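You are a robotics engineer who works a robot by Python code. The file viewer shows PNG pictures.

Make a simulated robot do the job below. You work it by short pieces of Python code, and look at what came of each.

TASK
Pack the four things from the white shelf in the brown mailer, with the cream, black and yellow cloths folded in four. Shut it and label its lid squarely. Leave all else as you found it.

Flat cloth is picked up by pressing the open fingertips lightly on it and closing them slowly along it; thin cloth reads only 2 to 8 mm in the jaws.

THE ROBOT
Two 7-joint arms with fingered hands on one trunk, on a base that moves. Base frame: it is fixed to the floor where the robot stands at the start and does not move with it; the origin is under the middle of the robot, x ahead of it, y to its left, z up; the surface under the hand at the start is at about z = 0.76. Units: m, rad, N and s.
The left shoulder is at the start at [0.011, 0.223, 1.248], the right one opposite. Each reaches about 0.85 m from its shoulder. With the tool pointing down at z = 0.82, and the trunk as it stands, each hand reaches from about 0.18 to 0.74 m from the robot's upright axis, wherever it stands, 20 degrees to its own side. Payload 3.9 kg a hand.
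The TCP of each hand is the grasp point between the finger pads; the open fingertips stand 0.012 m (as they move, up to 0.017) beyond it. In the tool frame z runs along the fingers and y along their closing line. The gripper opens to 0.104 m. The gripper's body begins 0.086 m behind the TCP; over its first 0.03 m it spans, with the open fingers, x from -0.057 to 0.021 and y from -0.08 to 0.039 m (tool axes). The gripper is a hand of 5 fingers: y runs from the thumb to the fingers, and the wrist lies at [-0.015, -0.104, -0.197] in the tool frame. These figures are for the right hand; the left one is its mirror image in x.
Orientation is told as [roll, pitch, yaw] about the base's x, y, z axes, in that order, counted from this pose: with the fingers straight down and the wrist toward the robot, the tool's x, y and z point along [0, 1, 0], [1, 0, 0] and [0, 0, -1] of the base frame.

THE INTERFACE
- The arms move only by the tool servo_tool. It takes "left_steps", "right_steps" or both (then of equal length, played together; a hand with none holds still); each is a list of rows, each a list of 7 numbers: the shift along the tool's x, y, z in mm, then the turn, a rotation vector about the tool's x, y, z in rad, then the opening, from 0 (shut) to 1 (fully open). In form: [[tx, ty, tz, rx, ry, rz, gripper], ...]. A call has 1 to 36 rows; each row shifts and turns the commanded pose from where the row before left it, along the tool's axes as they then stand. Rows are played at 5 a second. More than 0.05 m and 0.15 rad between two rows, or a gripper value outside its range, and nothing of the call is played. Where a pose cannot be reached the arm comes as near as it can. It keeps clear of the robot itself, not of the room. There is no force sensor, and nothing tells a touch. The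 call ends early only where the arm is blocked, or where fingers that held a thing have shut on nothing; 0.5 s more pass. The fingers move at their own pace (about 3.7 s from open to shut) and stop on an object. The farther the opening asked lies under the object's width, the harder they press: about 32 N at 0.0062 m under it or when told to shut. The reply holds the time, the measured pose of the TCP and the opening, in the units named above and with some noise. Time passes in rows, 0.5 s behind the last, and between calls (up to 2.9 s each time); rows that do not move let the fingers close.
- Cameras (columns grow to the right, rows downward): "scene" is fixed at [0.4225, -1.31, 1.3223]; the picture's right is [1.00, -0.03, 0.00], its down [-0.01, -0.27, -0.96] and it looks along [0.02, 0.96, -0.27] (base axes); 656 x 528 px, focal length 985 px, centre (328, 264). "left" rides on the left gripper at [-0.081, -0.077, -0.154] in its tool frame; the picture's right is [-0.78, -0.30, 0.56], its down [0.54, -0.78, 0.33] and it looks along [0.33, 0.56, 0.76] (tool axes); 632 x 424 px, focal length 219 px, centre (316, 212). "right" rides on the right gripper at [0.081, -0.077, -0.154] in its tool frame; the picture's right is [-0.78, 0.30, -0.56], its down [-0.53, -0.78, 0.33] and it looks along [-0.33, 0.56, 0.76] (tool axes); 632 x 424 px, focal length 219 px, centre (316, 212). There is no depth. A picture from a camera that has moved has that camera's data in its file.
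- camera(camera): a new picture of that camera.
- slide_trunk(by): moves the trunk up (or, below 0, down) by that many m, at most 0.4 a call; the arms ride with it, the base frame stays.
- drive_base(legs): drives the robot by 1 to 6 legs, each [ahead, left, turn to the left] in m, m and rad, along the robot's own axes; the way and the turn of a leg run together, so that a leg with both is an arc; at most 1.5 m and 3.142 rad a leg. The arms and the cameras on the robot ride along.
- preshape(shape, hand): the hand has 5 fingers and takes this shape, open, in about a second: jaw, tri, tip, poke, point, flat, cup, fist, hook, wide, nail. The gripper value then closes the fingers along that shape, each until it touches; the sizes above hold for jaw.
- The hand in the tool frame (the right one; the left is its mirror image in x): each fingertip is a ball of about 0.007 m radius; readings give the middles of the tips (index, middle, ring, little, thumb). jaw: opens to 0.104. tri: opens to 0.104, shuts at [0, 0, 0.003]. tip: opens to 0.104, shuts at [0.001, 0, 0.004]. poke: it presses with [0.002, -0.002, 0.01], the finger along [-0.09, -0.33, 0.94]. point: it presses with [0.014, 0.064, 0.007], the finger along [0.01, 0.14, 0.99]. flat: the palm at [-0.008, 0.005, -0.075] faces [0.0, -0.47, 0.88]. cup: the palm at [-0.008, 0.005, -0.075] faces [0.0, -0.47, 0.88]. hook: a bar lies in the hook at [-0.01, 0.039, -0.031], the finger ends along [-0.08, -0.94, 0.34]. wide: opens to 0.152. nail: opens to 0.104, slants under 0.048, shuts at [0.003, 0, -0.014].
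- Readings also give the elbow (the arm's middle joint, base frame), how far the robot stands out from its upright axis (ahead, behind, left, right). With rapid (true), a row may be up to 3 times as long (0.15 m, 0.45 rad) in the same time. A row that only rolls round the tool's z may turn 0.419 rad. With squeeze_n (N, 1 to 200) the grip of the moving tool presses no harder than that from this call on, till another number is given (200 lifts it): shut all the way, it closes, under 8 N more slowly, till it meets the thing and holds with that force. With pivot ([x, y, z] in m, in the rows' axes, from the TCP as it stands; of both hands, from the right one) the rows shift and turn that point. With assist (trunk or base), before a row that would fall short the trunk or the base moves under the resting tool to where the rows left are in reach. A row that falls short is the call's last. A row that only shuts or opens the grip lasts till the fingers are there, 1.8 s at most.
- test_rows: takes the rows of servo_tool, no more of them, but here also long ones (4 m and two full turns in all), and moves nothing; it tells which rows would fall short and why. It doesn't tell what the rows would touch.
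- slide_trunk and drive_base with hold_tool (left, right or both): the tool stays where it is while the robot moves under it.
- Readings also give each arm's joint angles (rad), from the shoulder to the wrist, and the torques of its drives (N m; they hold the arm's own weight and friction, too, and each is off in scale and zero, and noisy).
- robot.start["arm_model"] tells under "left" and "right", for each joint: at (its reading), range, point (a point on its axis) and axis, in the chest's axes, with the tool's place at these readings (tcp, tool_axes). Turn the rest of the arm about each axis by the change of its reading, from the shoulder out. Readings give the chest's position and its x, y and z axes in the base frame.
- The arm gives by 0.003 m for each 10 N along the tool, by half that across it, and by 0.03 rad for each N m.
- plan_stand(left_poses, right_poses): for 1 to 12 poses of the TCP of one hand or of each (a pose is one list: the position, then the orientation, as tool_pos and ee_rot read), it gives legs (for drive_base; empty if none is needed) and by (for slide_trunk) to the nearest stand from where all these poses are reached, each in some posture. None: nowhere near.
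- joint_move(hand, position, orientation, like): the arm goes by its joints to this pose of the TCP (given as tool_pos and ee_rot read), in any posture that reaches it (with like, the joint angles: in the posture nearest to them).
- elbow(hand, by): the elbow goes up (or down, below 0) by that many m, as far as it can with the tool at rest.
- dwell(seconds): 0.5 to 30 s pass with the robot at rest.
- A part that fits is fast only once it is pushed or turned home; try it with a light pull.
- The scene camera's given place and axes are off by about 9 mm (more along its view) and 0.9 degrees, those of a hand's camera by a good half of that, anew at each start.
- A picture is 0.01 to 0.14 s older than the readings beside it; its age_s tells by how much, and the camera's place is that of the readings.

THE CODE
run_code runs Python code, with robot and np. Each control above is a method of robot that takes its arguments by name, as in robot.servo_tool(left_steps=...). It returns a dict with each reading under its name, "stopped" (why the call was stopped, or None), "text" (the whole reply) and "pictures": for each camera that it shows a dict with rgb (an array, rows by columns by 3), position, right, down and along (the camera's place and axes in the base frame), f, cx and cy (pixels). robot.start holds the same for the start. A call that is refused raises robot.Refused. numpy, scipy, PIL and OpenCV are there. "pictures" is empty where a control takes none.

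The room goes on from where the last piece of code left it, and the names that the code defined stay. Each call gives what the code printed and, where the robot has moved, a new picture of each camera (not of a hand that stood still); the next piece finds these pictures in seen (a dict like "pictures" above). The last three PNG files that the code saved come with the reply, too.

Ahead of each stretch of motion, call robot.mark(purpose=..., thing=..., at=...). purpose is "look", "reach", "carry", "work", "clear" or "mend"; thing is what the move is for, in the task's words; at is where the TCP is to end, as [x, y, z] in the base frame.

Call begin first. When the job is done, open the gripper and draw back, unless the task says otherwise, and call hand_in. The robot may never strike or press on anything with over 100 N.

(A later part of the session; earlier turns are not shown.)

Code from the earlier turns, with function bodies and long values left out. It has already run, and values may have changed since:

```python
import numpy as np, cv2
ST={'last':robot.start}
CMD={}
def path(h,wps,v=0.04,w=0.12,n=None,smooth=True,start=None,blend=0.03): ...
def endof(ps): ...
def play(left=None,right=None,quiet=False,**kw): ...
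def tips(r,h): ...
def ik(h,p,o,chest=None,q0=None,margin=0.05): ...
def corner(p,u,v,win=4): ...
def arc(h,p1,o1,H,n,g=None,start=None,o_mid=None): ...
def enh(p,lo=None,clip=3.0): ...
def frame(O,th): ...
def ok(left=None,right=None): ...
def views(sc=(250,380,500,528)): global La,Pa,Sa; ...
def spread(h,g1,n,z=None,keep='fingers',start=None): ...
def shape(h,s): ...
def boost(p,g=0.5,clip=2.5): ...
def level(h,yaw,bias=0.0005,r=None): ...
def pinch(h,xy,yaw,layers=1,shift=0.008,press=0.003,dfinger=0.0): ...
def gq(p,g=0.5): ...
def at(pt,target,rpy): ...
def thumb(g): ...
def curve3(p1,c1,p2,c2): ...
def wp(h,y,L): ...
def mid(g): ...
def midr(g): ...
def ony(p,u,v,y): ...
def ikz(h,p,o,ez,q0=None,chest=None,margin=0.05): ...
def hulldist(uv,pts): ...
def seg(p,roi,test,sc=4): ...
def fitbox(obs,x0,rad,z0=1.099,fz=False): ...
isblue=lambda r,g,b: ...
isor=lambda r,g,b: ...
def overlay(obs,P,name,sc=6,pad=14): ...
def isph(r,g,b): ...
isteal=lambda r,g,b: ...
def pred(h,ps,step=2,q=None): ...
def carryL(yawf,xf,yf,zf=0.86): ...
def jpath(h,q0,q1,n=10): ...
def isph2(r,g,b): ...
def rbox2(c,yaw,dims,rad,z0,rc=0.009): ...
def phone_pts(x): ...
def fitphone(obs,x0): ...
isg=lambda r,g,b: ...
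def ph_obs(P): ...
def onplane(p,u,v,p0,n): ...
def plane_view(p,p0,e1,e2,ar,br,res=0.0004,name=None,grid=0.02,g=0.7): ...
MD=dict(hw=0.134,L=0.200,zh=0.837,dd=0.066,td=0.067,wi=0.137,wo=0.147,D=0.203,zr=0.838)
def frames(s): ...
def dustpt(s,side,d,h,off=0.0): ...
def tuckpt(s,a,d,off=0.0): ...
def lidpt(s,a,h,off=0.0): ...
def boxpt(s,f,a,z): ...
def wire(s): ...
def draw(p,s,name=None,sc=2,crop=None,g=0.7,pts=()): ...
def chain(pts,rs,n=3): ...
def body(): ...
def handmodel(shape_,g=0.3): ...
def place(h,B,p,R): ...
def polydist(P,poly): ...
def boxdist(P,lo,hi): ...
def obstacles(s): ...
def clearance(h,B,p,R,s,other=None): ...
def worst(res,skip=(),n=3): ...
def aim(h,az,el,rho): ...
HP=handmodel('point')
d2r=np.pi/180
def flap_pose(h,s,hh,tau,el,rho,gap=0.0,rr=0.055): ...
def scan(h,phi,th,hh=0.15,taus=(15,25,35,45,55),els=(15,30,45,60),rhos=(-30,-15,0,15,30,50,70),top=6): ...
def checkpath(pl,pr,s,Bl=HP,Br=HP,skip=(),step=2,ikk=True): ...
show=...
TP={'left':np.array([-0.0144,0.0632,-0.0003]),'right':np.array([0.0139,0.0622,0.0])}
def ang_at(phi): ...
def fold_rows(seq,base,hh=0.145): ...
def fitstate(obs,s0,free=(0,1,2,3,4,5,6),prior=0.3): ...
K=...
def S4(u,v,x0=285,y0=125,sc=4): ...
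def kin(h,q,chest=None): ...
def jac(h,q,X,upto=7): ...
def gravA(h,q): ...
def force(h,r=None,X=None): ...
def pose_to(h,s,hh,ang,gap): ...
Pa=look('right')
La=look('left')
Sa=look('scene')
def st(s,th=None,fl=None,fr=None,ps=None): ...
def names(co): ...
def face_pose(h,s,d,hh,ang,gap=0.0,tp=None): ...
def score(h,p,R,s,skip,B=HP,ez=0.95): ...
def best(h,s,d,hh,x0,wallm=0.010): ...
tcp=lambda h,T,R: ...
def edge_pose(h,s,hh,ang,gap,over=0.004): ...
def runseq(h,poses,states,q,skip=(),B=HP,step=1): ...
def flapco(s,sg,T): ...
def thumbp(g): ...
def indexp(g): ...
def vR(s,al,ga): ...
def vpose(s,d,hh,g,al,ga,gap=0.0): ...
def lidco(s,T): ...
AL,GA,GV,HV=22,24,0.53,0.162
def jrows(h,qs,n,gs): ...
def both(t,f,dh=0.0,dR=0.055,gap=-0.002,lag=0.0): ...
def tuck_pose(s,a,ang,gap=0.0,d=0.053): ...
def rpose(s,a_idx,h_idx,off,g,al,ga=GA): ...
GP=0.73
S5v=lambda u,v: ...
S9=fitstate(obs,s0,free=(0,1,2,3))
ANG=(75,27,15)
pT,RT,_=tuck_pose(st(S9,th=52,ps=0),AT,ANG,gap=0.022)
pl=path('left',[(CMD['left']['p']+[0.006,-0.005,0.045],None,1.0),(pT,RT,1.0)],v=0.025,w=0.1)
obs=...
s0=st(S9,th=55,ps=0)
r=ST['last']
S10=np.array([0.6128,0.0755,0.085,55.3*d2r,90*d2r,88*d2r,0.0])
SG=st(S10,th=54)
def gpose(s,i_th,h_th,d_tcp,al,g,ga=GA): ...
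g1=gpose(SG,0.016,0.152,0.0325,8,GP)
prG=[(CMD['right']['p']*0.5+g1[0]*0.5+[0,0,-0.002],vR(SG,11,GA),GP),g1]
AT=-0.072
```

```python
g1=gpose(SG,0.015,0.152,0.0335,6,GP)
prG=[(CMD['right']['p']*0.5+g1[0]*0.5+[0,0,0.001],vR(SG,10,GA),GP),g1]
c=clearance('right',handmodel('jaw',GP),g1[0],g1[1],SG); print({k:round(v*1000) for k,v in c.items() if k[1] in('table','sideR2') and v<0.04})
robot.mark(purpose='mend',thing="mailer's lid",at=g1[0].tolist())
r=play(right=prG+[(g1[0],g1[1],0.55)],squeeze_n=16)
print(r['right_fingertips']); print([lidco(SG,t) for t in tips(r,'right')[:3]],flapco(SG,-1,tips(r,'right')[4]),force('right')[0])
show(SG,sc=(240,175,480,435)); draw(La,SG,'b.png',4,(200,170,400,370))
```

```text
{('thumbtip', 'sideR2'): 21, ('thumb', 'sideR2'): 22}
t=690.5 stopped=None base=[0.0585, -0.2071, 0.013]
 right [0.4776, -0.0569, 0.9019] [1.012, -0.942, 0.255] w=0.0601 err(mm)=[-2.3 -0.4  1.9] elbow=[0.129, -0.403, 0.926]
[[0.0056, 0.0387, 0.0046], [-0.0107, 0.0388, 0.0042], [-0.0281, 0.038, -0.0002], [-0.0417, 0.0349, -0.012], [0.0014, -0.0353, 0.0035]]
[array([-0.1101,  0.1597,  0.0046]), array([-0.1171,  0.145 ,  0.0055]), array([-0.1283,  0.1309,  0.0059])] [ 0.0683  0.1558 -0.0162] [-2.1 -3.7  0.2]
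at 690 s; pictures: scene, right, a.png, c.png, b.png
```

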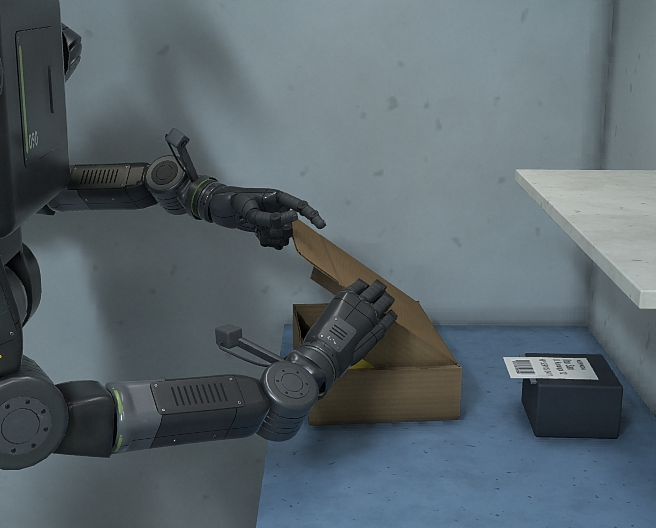

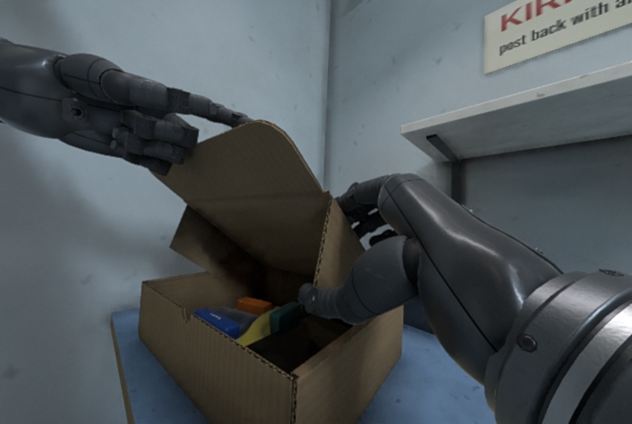

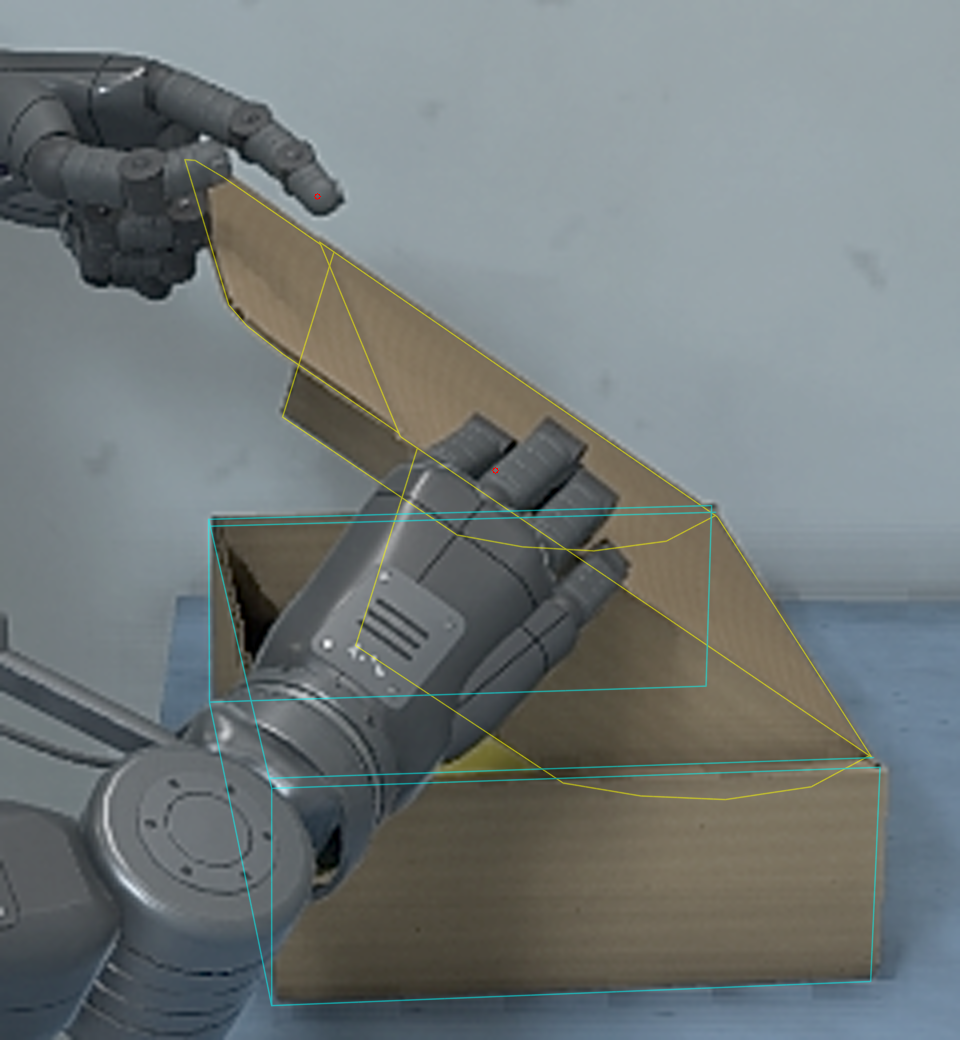

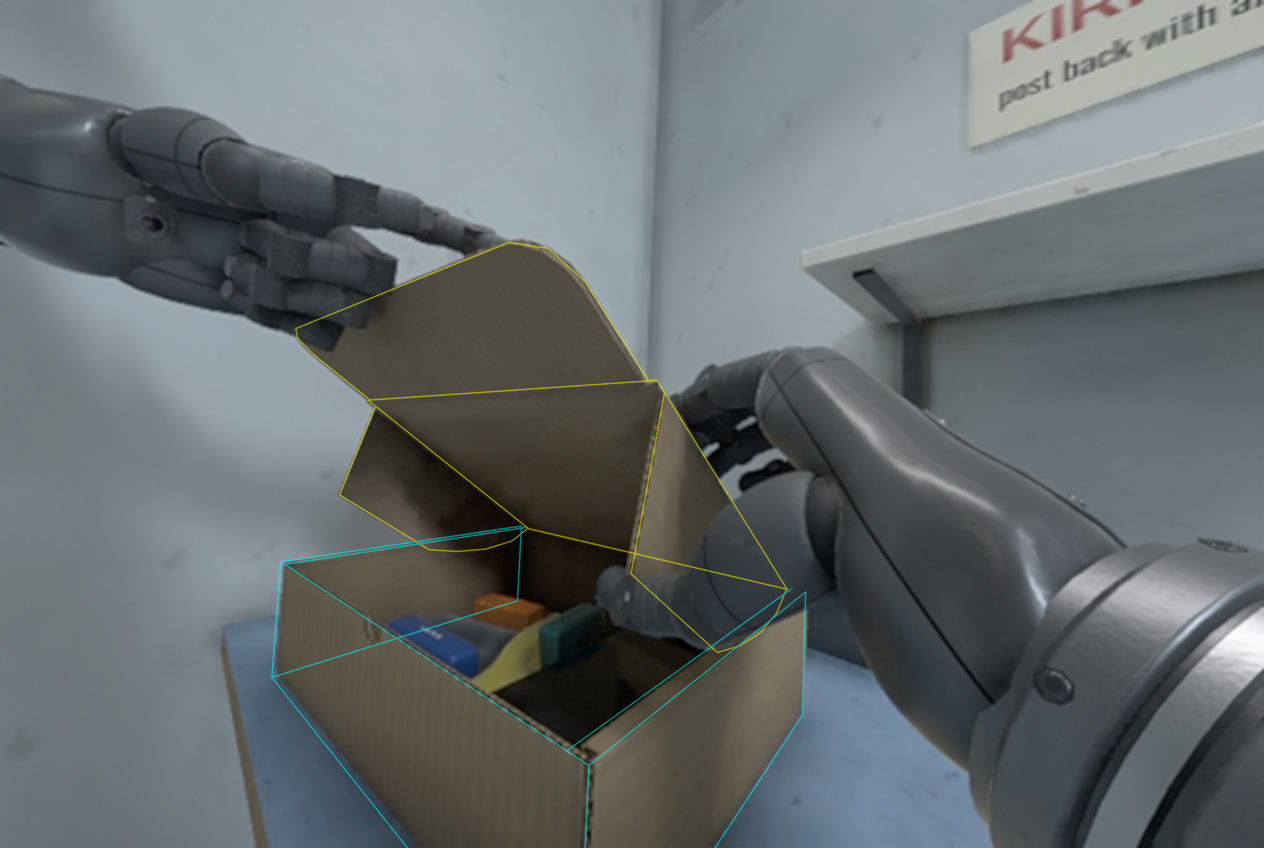

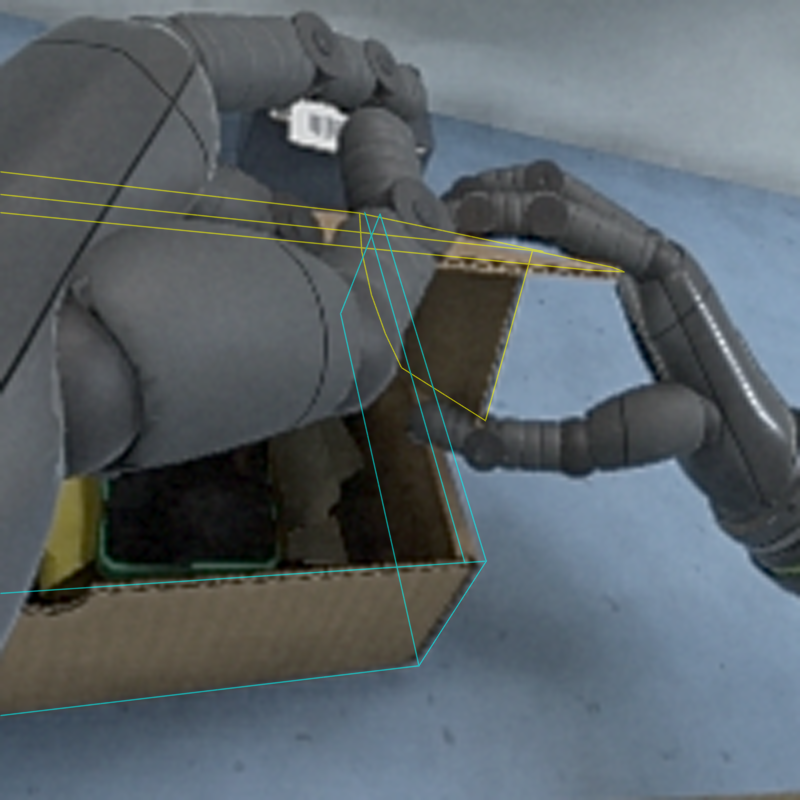

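```python
seqT=[(54.3,0,0.008),(54.8,1,-0.001),(55.5,7,-0.005),(55.5,16,-0.005),(55.5,27,-0.004)]
sT=[st(S10,th=t,ps=p_) for t,p_,g in seqT]
plT=[tuck_pose(s_,AT,ANG,gap=g,d=0.054) for s_,(t,p_,g) in zip(sT,seqT)]
robot.mark(purpose='work',thing="mailer's tuck flap",at=plT[-1][0].tolist())
f0=force('left')[0]
r=play(left=plT)
s_=sT[-1]
print(r['right_fingertips'],r['left_fingertips'][0]); print(flapco(s_,-1,tips(r,'right')[4]),force('right',X=tips(r,'right')[4])[0],f0,force('left')[0],r['left_joint angles'])
show(s_,sc=(240,175,480,435))
```

```text
t=692.0 stopped=None base=[0.0585, -0.2072, 0.013]
 left [0.3458, -0.0218, 0.9386] [-1.091, -0.246, 0.225] w=0.0000 err(mm)=[ 2.2 -0.3  2.3] elbow=[-0.101, 0.202, 1.035]
[[0.0059, 0.037, 0.0037], [-0.011, 0.0364, 0.0038], [-0.027, 0.0369, -0.0003], [-0.0417, 0.0349, -0.012], [-0.0013, -0.0381, 0.0022]] [-0.0175, 0.0677, -0.0024]
[ 0.069   0.1549 -0.0137] [ 1.5 -3.7  6.7] [ 2.   1.6 -1.6] [-7.1  4.2 -6.9] [-0.733, 0.604, 0.115, 2.257, 1.684, -0.319, -0.136]
at 692 s; pictures: scene, left, a.png, b.png, c.png
```

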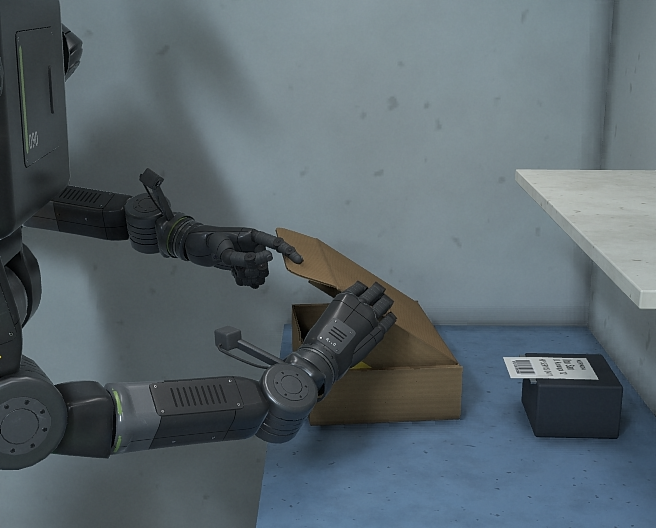

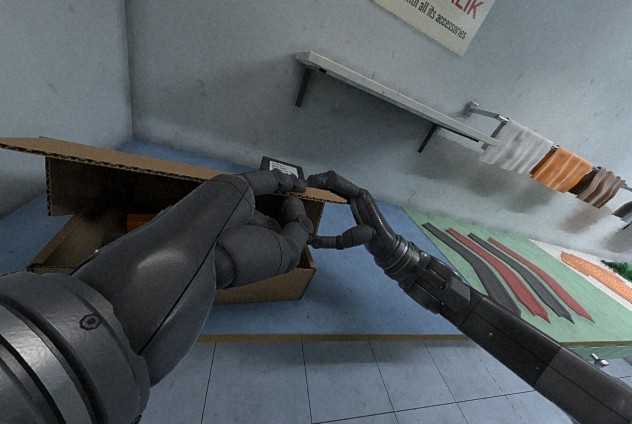

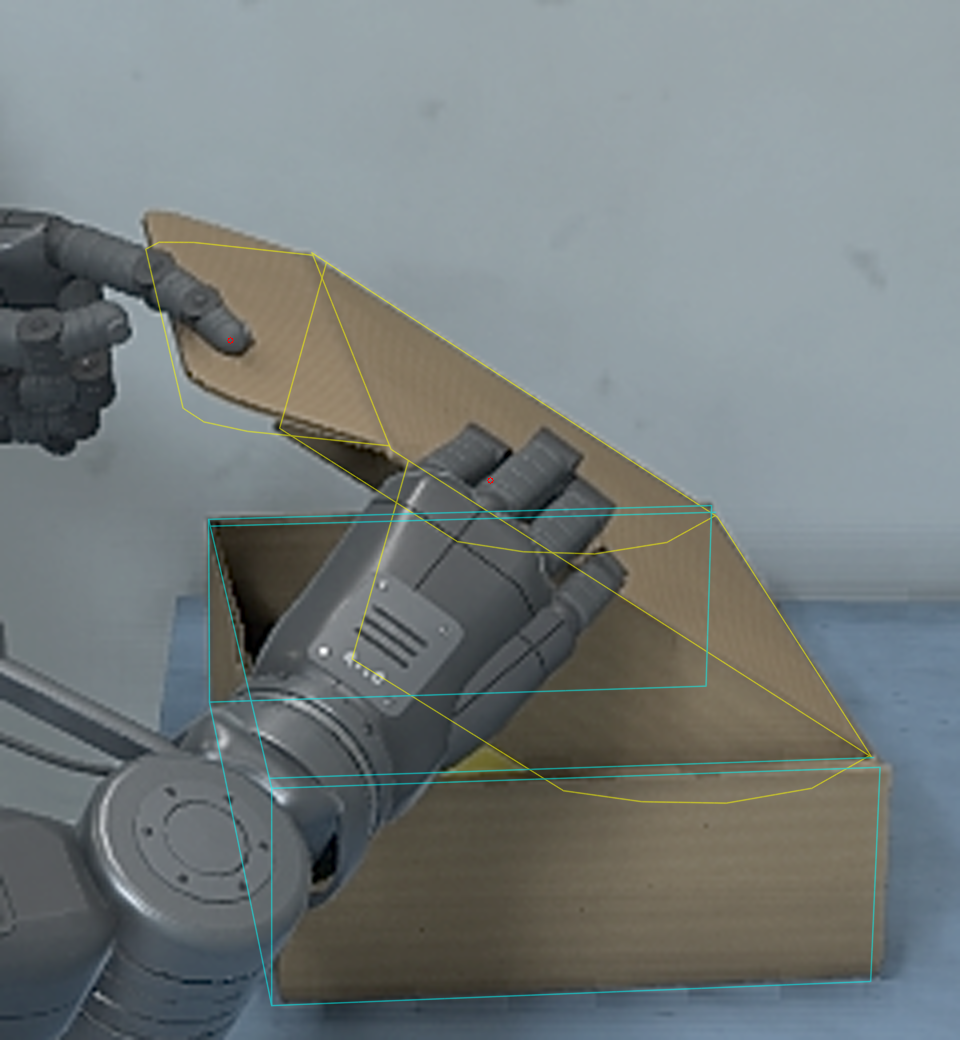

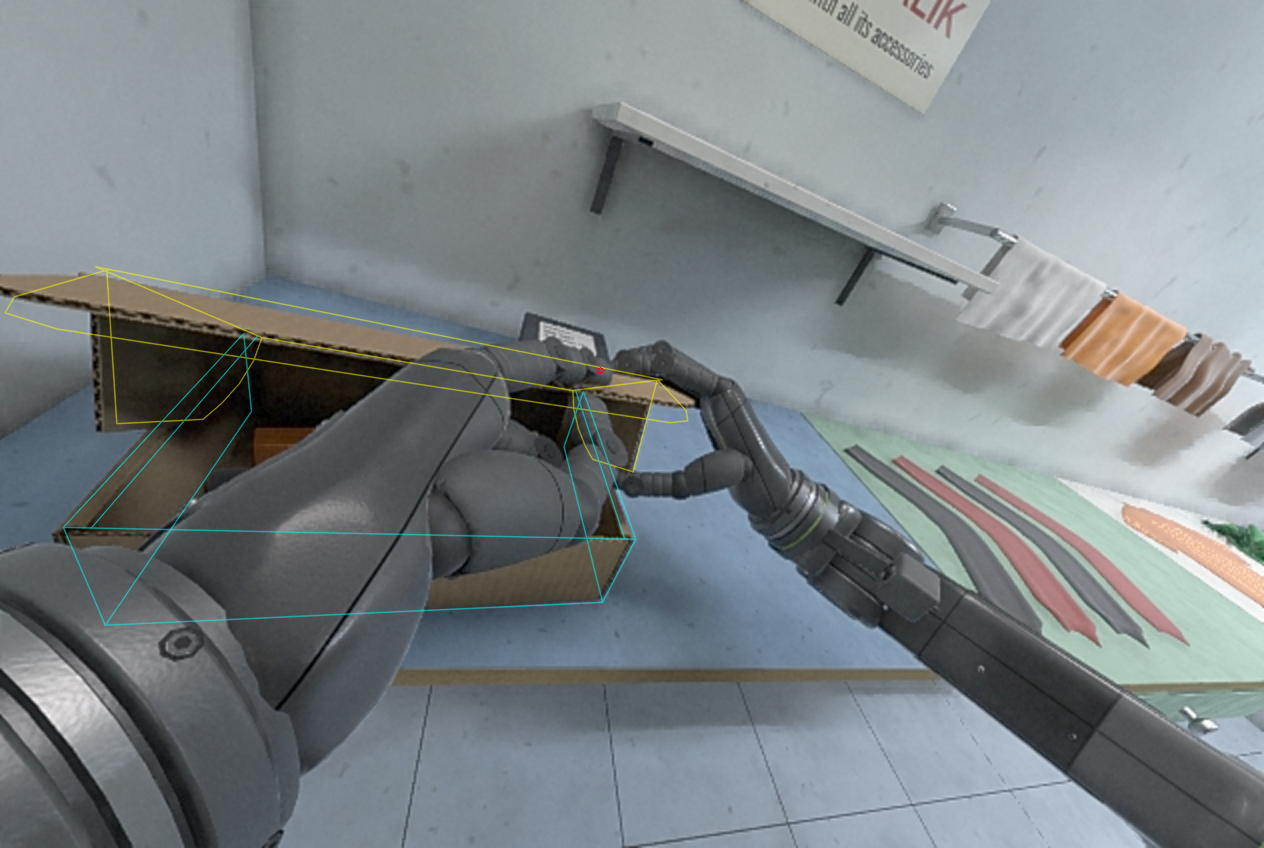

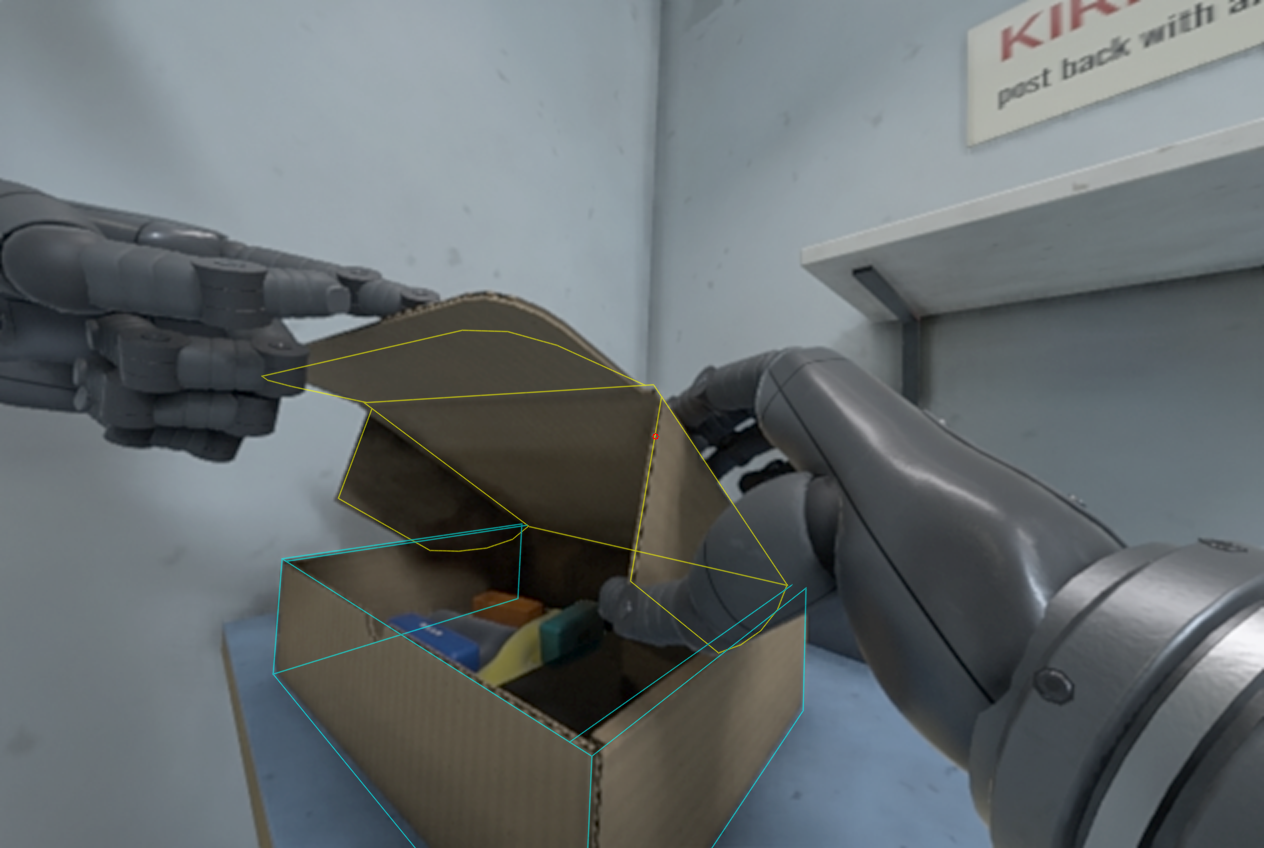

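```python
S10[0]+=0.001
seqT=[(55.5,38,-0.005),(55.3,50,-0.005),(55,62,-0.005),(55,74,-0.005)]
sT=[st(S10,th=t,ps=p_) for t,p_,g in seqT]
plT=[tuck_pose(s_,AT,ANG,gap=g,d=0.051) for s_,(t,p_,g) in zip(sT,seqT)]
robot.mark(purpose='work',thing="mailer's tuck flap",at=plT[-1][0].tolist())
r=play(left=plT)
s_=sT[-1]
print(r['right_fingertips'],r['left_fingertips'][0]); print(flapco(s_,-1,tips(r,'right')[4]),force('right',X=tips(r,'right')[4])[0],force('left')[0],r['left_joint angles'])
show(s_,sc=(240,175,480,435))
```

```text
t=693.5 stopped=None base=[0.0585, -0.2071, 0.013]
 left [0.3564, -0.0209, 0.8988] [-1.093, -0.246, 0.227] w=0.0960 err(mm)=[ 0.8 -0.3  2.4] elbow=[-0.095, 0.171, 1.007]
[[0.0059, 0.037, 0.0037], [-0.0109, 0.0377, 0.0042], [-0.0281, 0.0377, 0.0], [-0.0417, 0.0349, -0.012], [-0.0013, -0.0369, 0.0026]] [-0.0118, 0.0568, 0.0017]
[ 0.068   0.1549 -0.014 ] [-2.1 -2.2  7.2] [ 0.2  1.2 -6.5] [-0.653, 0.496, 0.087, 2.115, 1.787, -0.412, -0.335]
at 693 s; pictures: scene, left, a.png, b.png, c.png
```

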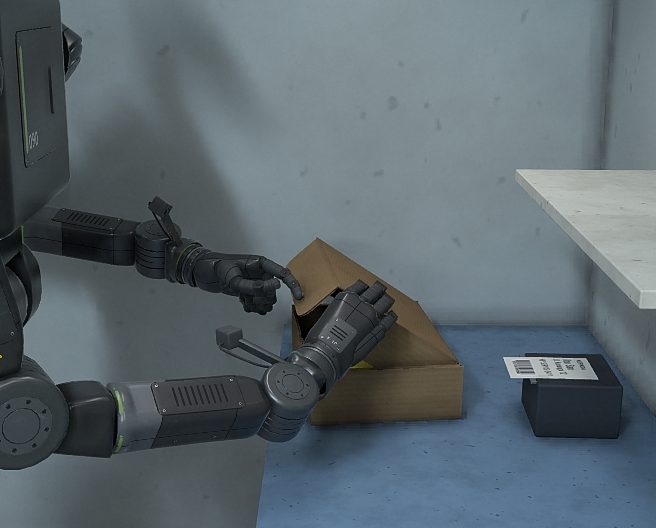

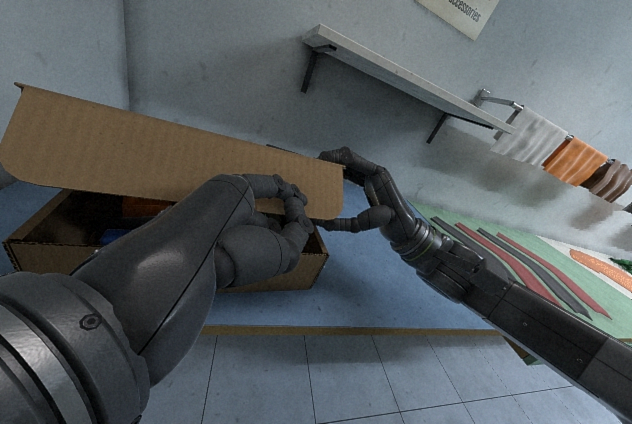

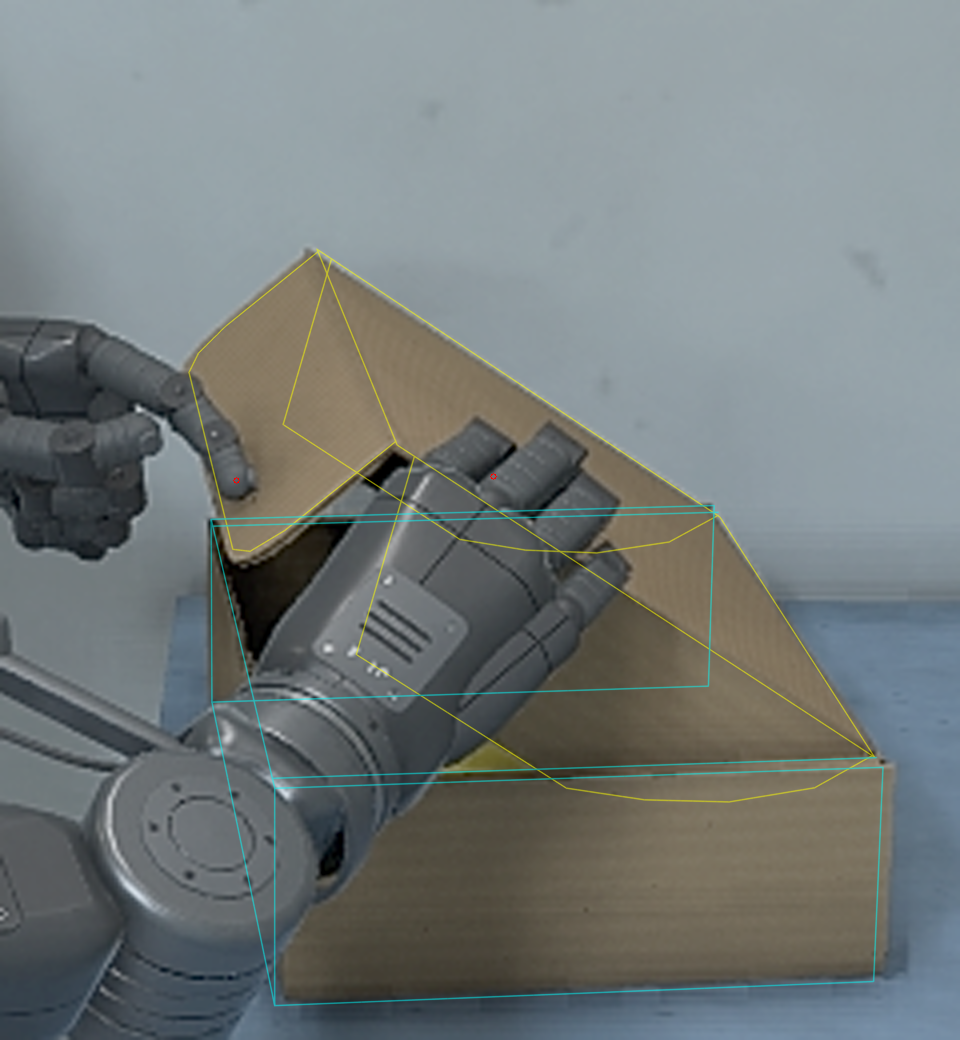

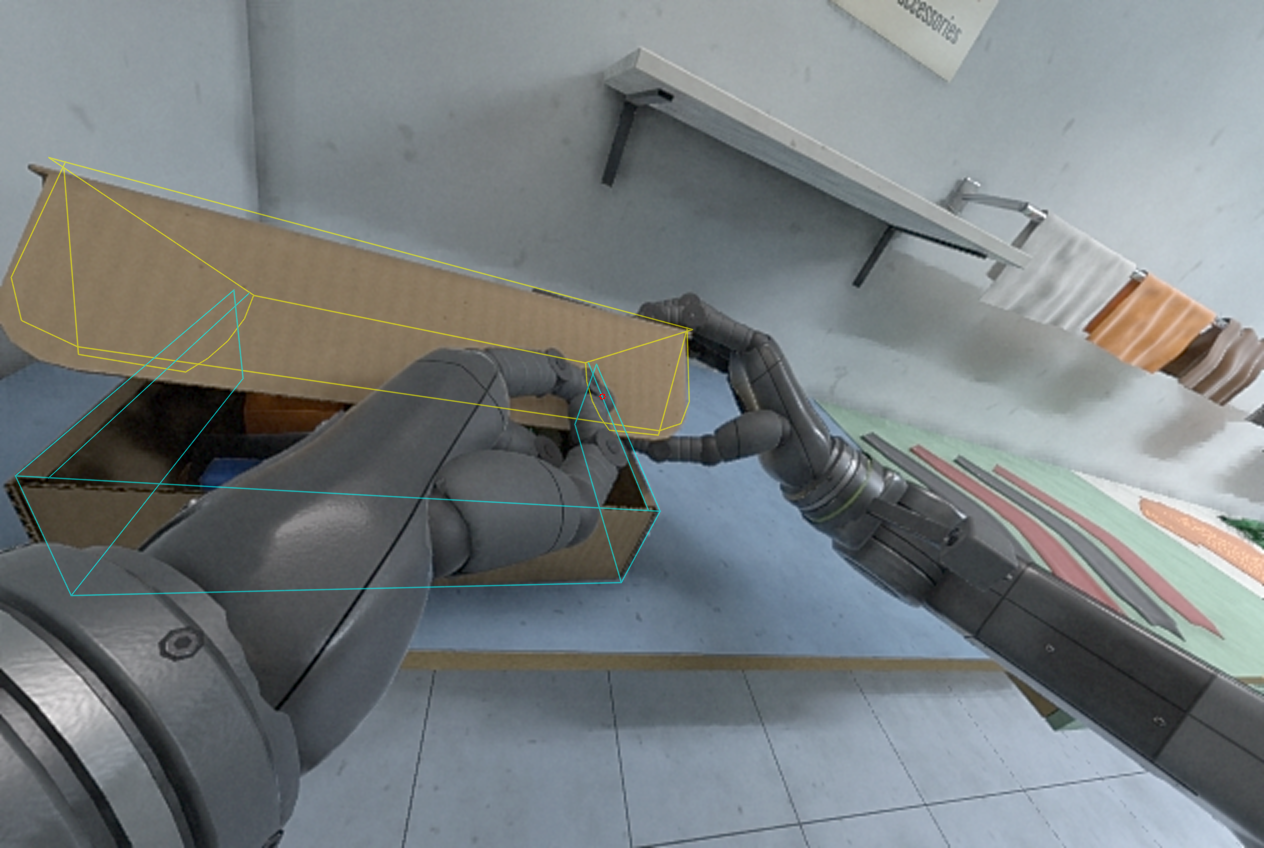

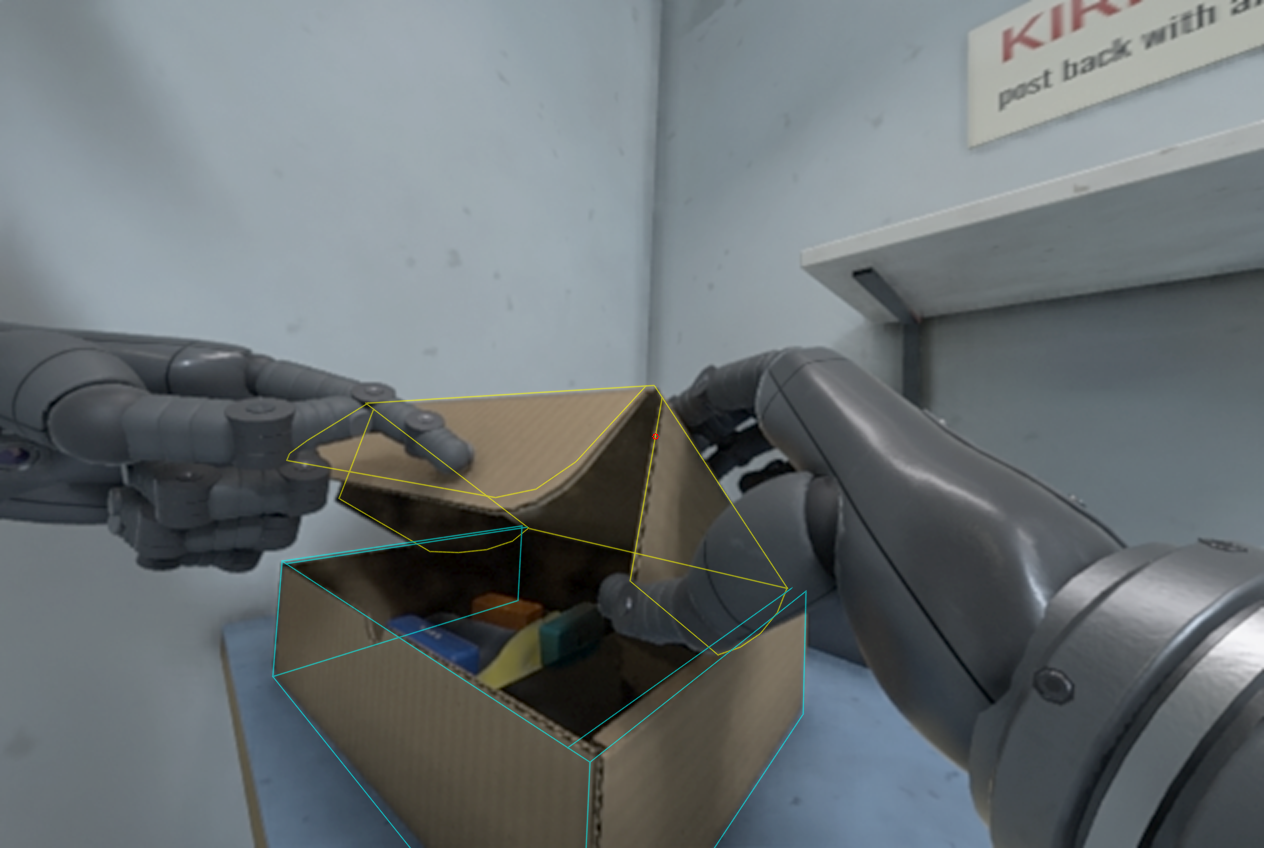

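```python
MD['td']=0.069
seqT=[(55,85,-0.005),(55,96,-0.005),(55,105,-0.005)]
sT=[st(S10,th=t,ps=p_) for t,p_,g in seqT]
plT=[tuck_pose(s_,AT,ANG,gap=g,d=0.051) for s_,(t,p_,g) in zip(sT,seqT)]
robot.mark(purpose='work',thing="mailer's tuck flap",at=plT[-1][0].tolist())
r=play(left=plT)
s_=sT[-1]
def tuckco(s,T):
    O_=tuckpt(s,0,0); M_=np.stack([tuckpt(s,1,0)-O_,tuckpt(s,0,1)-O_,tuckpt(s,0,0,1)-O_],1); return np.round(np.linalg.solve(M_,T-O_),4)
print(r['right_fingertips'],r['left_fingertips'][0]); print(tuckco(s_,tips(r,'left')[0]),force('right',X=tips(r,'right')[4])[0],force('left')[0],r['left_joint angles'])
show(s_,sc=(240,175,480,435))
```

```text
t=694.6 stopped=None base=[0.0585, -0.2072, 0.013]
 left [0.3761, -0.0198, 0.8784] [-1.089, -0.239, 0.222] w=0.0960 err(mm)=[-0.1 -1.   0. ] elbow=[-0.075, 0.166, 0.992]
[[0.0062, 0.0391, 0.0038], [-0.0109, 0.0377, 0.0042], [-0.0279, 0.0377, 0.0004], [-0.0417, 0.0349, -0.012], [-0.0004, -0.0353, 0.0027]] [-0.0127, 0.0609, 0.0016]
[-0.0743  0.0539  0.0059] [-3.7 -1.4  3.3] [ 3.7  2.1 -4.2] [-0.564, 0.48, 0.054, 2.018, 1.792, -0.438, -0.36]
at 695 s; pictures: scene, left, a.png, b.png, c.png
```

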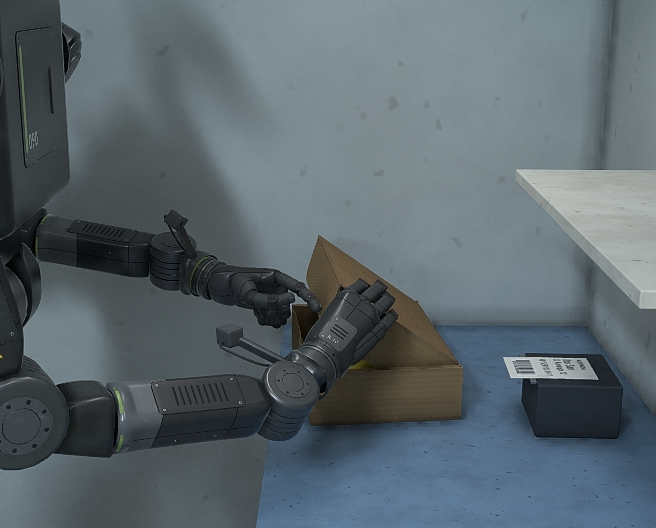

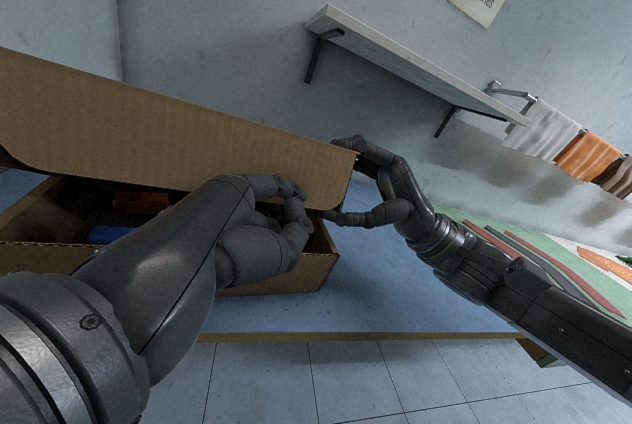

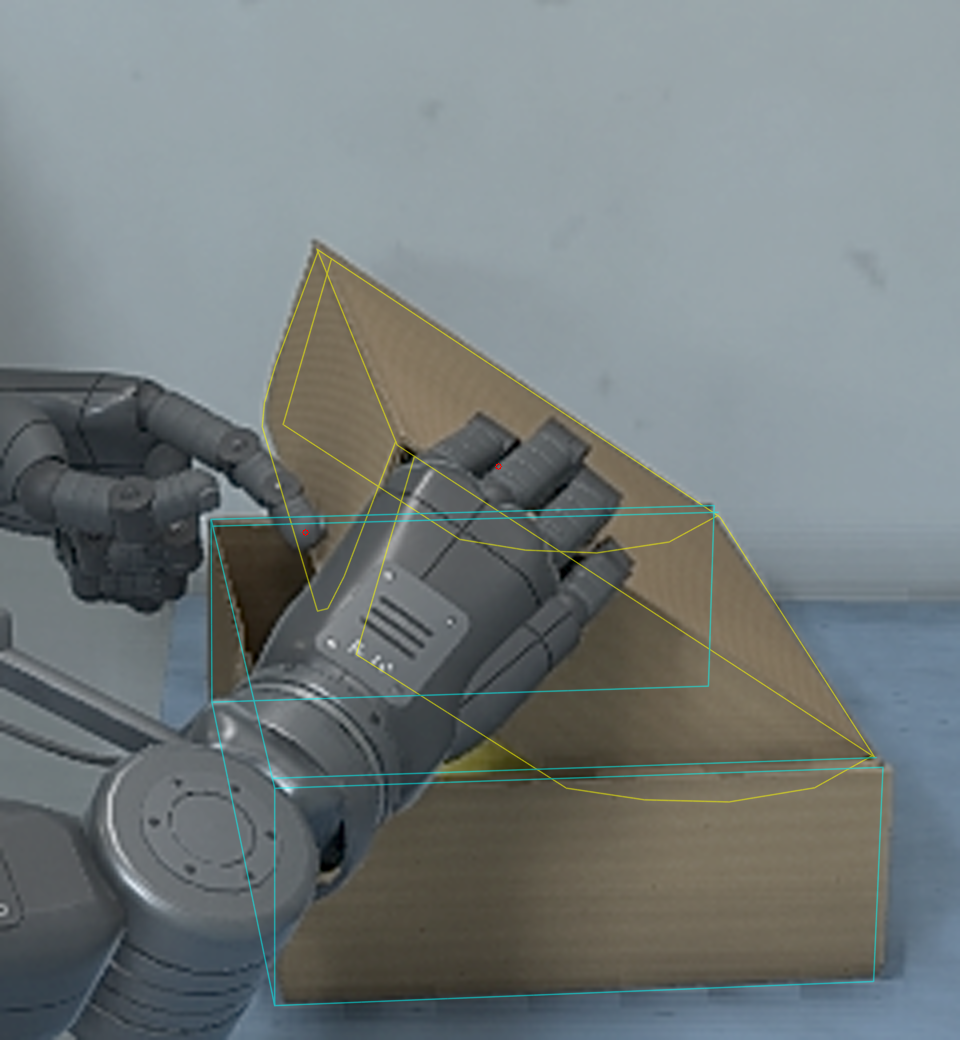

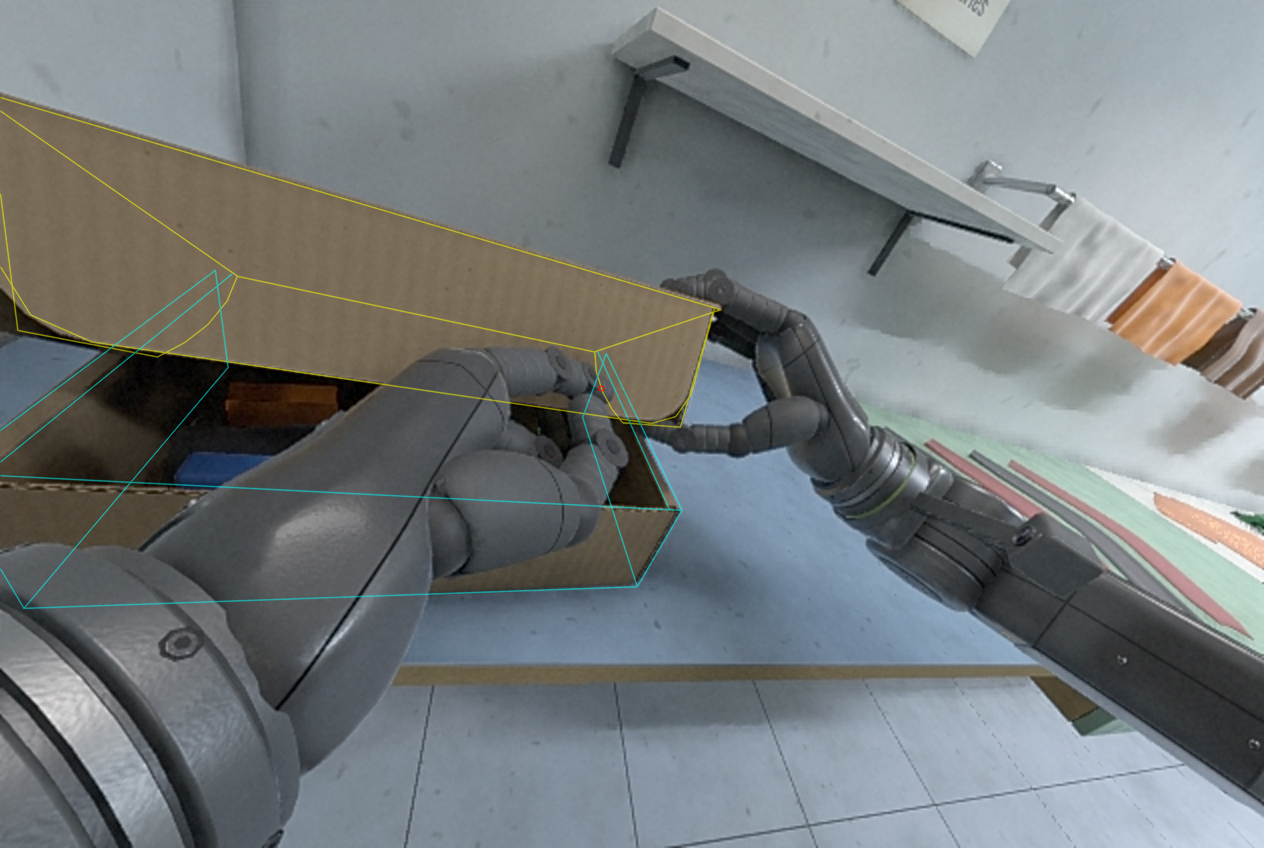

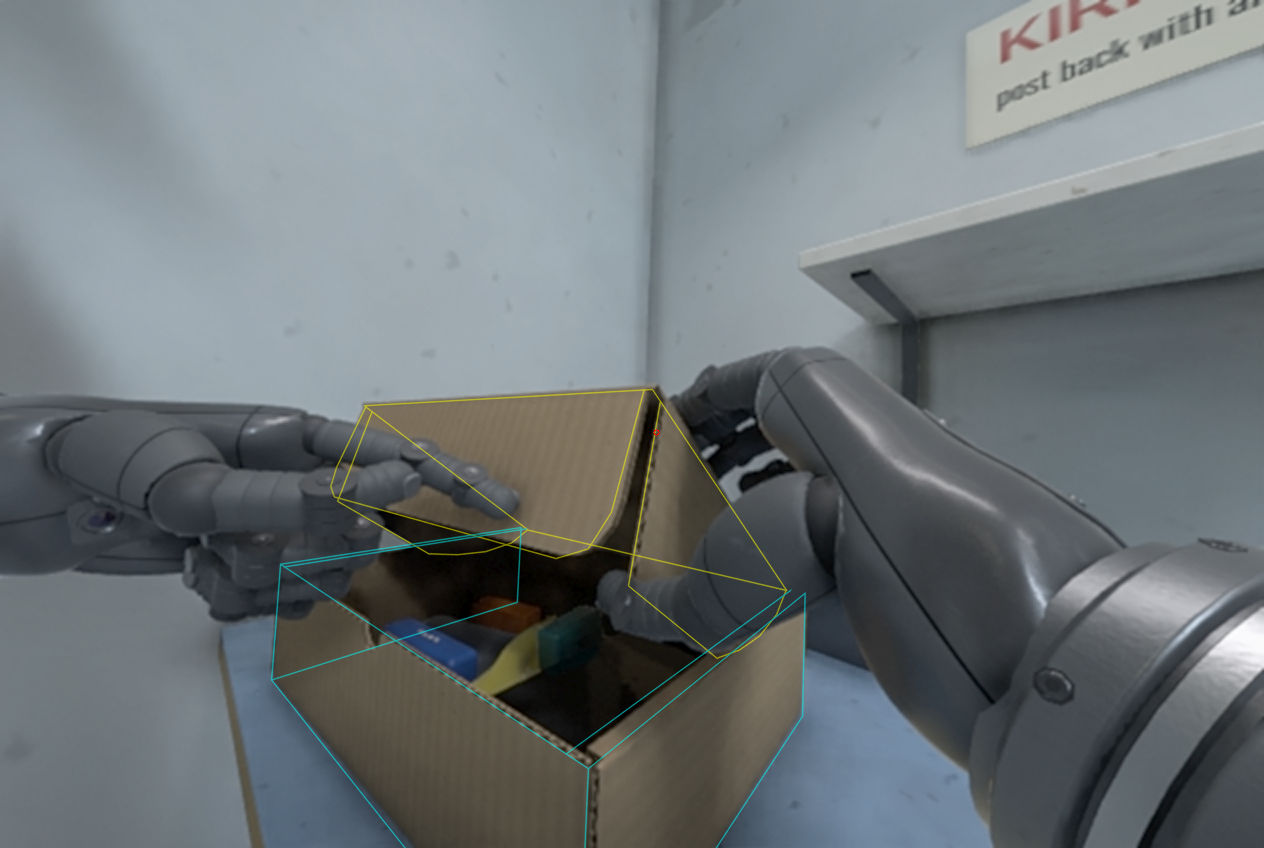

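```python
SH=st(S10,th=54.5,ps=85)
r=ST['last']; print(lidco(SH,tips(r,'right')[0]))
pc,Rc=CMD['right']['p'].copy(),CMD['right']['R']
GO=0.86
def rp(s,a_,h_,off,g,al,ga): return rpose(s,a_,h_,off,g,al,ga)
key=[(pc,Rc,GO),(pc,Rc,GO)]
wps=[rp(SH,-0.112,0.156,0.015,GO,14,24),rp(SH,-0.112,0.154,0.012,GO,22,24),rp(SH,-0.111,0.15,0.011,GO,30,25)]
tail=path('right',[rp(SH,-0.106,0.12,0.012,GO,40,30),rp(SH,-0.10,0.062,0.011,0.75,50,40)],v=0.025,w=0.1,blend=0.0,start=endof(wps))
prH=[(pc,Rc,GO)]+wps+tail
qq=ST['last']['right_joint angles']
for p,R,g in prH:
    qq,e,a,el=ik('right',p,R,q0=qq)
    print(np.round(p,3),round(g,2),'idx',lidco(SH,p+R@indexp(g)),'thumb',flapco(SH,-1,p+R@thumbp(g)),worst(clearance('right',handmodel('jaw',g),p,R,SH),[('tip','lid')],3),e,np.round(el,2),np.round(qq,2))
for t in (62,70,76,90):
    s_=st(SH,th=t,ps=105 if t<80 else 90); p,R,g=rp(s_,-0.10,0.062,0.005,0.75,50,40+ (t-54.5)*0.0); R=prH[-1][1]; p=lidpt(s_,-0.10,0.062,0.005)-R@indexp(0.75)
    qq,e,a,el=ik('right',p,R,q0=qq); print(t,np.round(p,3),worst(clearance('right',handmodel('jaw',g),p,R,s_),[('tip','lid')],3),e,np.round(el,2))
```

```text
[-0.1112  0.1609  0.0073]
[ 0.48  -0.056  0.9  ] 0.86 idx [-0.1087  0.1577  0.0181] thumb [ 0.085   0.1536 -0.0141] thumbtip-dR 5 thumb-dR 6 fingers-lid 13 0.0 [ 0.13 -0.4   0.93] [ 0.14 -0.06 -0.49  1.3   2.17 -0.64 -1.58]
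[ 0.482 -0.067  0.898] 0.86 idx [-0.112  0.156  0.015] thumb [0.0857 0.1509 0.0035] thumbtip-sideR 10 thumbtip-dR 10 thumbtip-sideR2 10 0.0 [ 0.16 -0.44  0.93] [ 0.22  0.05 -0.58  1.34  2.1  -0.6  -1.44]
[ 0.484 -0.073  0.897] 0.86 idx [-0.112  0.154  0.012] thumb [0.0842 0.1489 0.0173] fingers-lid 11 thumbtip-sideR2 12 tip-dR 12 0.0 [ 0.19 -0.46  0.94] [ 0.32  0.14 -0.69  1.37  2.01 -0.58 -1.28]
[ 0.489 -0.078  0.897] 0.86 idx [-0.111  0.15   0.011] thumb [0.0788 0.145  0.0295] fingers-lid 11 tip-dR 14 fingers-dR 17 0.0 [ 0.22 -0.48  0.96] [ 0.44  0.21 -0.79  1.39  1.91 -0.57 -1.12]
[ 0.496 -0.078  0.894] 0.86 idx [-0.1098  0.1434  0.0113] thumb [0.0763 0.1383 0.0318] fingers-lid 12 tip-dR 16 fingers-dR 19 0.0 [ 0.23 -0.49  0.97] [ 0.47  0.22 -0.82  1.37  1.88 -0.57 -1.09]
[ 0.508 -0.078  0.89 ] 0.86 idx [-0.1077  0.1309  0.0118] thumb [0.0714 0.1259 0.0362] fingers-lid 13 tip-dR 19 fingers-dR 21 0.0 [ 0.24 -0.49  0.98] [ 0.54  0.22 -0.86  1.34  1.82 -0.57 -1.04]
[ 0.523 -0.076  0.883] 0.85 idx [-0.1052  0.114   0.0119] thumb [0.0648 0.1092 0.0398] fingers-lid 13 tip-dR 21 thumbtip-sideR2 24 0.0 [ 0.26 -0.48  0.99] [ 0.61  0.21 -0.91  1.29  1.75 -0.58 -1.01]
[ 0.543 -0.073  0.874] 0.81 idx [-0.1027  0.0916  0.0114] thumb [0.0569 0.0868 0.0395] fingers-lid 13 thumbtip-sideR2 22 tip-dR 23 0.0 [ 0.28 -0.47  1.  ] [ 0.67  0.18 -0.95  1.21  1.7  -0.57 -1.01]
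[ 0.56  -0.07   0.865] 0.77 idx [-0.1008  0.0723  0.0111] thumb [0.0502 0.068  0.039 ] fingers-lid 13 thumbtip-sideR2 20 tip-dR 25 0.0 [ 0.29 -0.46  1.01] [ 0.72  0.15 -0.97  1.14  1.65 -0.56 -1.03]
[ 0.569 -0.068  0.861] 0.75 idx [-0.1    0.062  0.011] thumb [0.0466 0.058  0.0386] fingers-lid 13 thumbtip-sideR2 20 tip-dR 26 0.0 [ 0.3  -0.45  1.01] [ 0.74  0.13 -0.99  1.09  1.63 -0.56 -1.04]
62 [ 0.561 -0.069  0.85 ] fingers-lid 8 thumbtip-sideR2 20 tip-dR 21 0.0 [ 0.29 -0.45  1.01]
70 [ 0.557 -0.07   0.842] fingers-lid 9 tip-dR 18 thumbtip-sideR2 20 0.0 [ 0.29 -0.45  1.  ]
76 [ 0.555 -0.07   0.836] fingers-lid 9 tip-dR 17 thumbtip-sideR2 20 0.0 [ 0.28 -0.45  1.  ]
90 [ 0.551 -0.07   0.821] fingers-lid 9 tip-dR 12 tip-sideR 14 0.0 [ 0.28 -0.45  0.99]
at 695 s; pictures: none, as the robot has not moved
```

```python
plR=[tuck_pose(st(S10,th=54.5,ps=p_),AT,ANG,gap=-0.004,d=0.053) for p_ in (96,84)]
tail=path('right',[rp(SH,-0.106,0.12,0.011,GO,40,30),rp(SH,-0.10,0.062,0.007,0.75,50,40)],v=0.025,w=0.1,blend=0.0,start=endof(wps))
robot.mark(purpose='work',thing="mailer's lid",at=tail[-1][0].tolist())
r=play(left=plR,right=[(pc,Rc,0.55),(pc,Rc,0.62)],quiet=True)
r=play(right=[(pc,Rc,GO)],quiet=True); print(r['right_gripper_width'],r['right_fingertips'][4])
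r=play(right=wps+tail)
print(r['right_fingertips'][0],lidco(SH,tips(r,'right')[0]),tuckco(SH,tips(r,'left')[0]),force('right')[0],force('left')[0])
show(SH,sc=(240,175,480,435))
```

```text
0.089 [-0.0002, -0.0535, 0.0027]
t=699.7 stopped=None base=[0.0585, -0.2072, 0.013]
 right [0.5664, -0.0692, 0.859] [0.056, -0.552, 1.199] w=0.0777 err(mm)=[-0.6 -0.5  1.2] elbow=[0.297, -0.458, 1.013]
[0.0062, 0.0472, 0.0046] [-0.0992  0.063   0.0081] [-0.0727  0.0541  0.0073] [-0.4 -1.3  0.1] [-1.2  2.  -1.4]
at 700 s; pictures: scene, right, left, a.png, b.png, c.png
```

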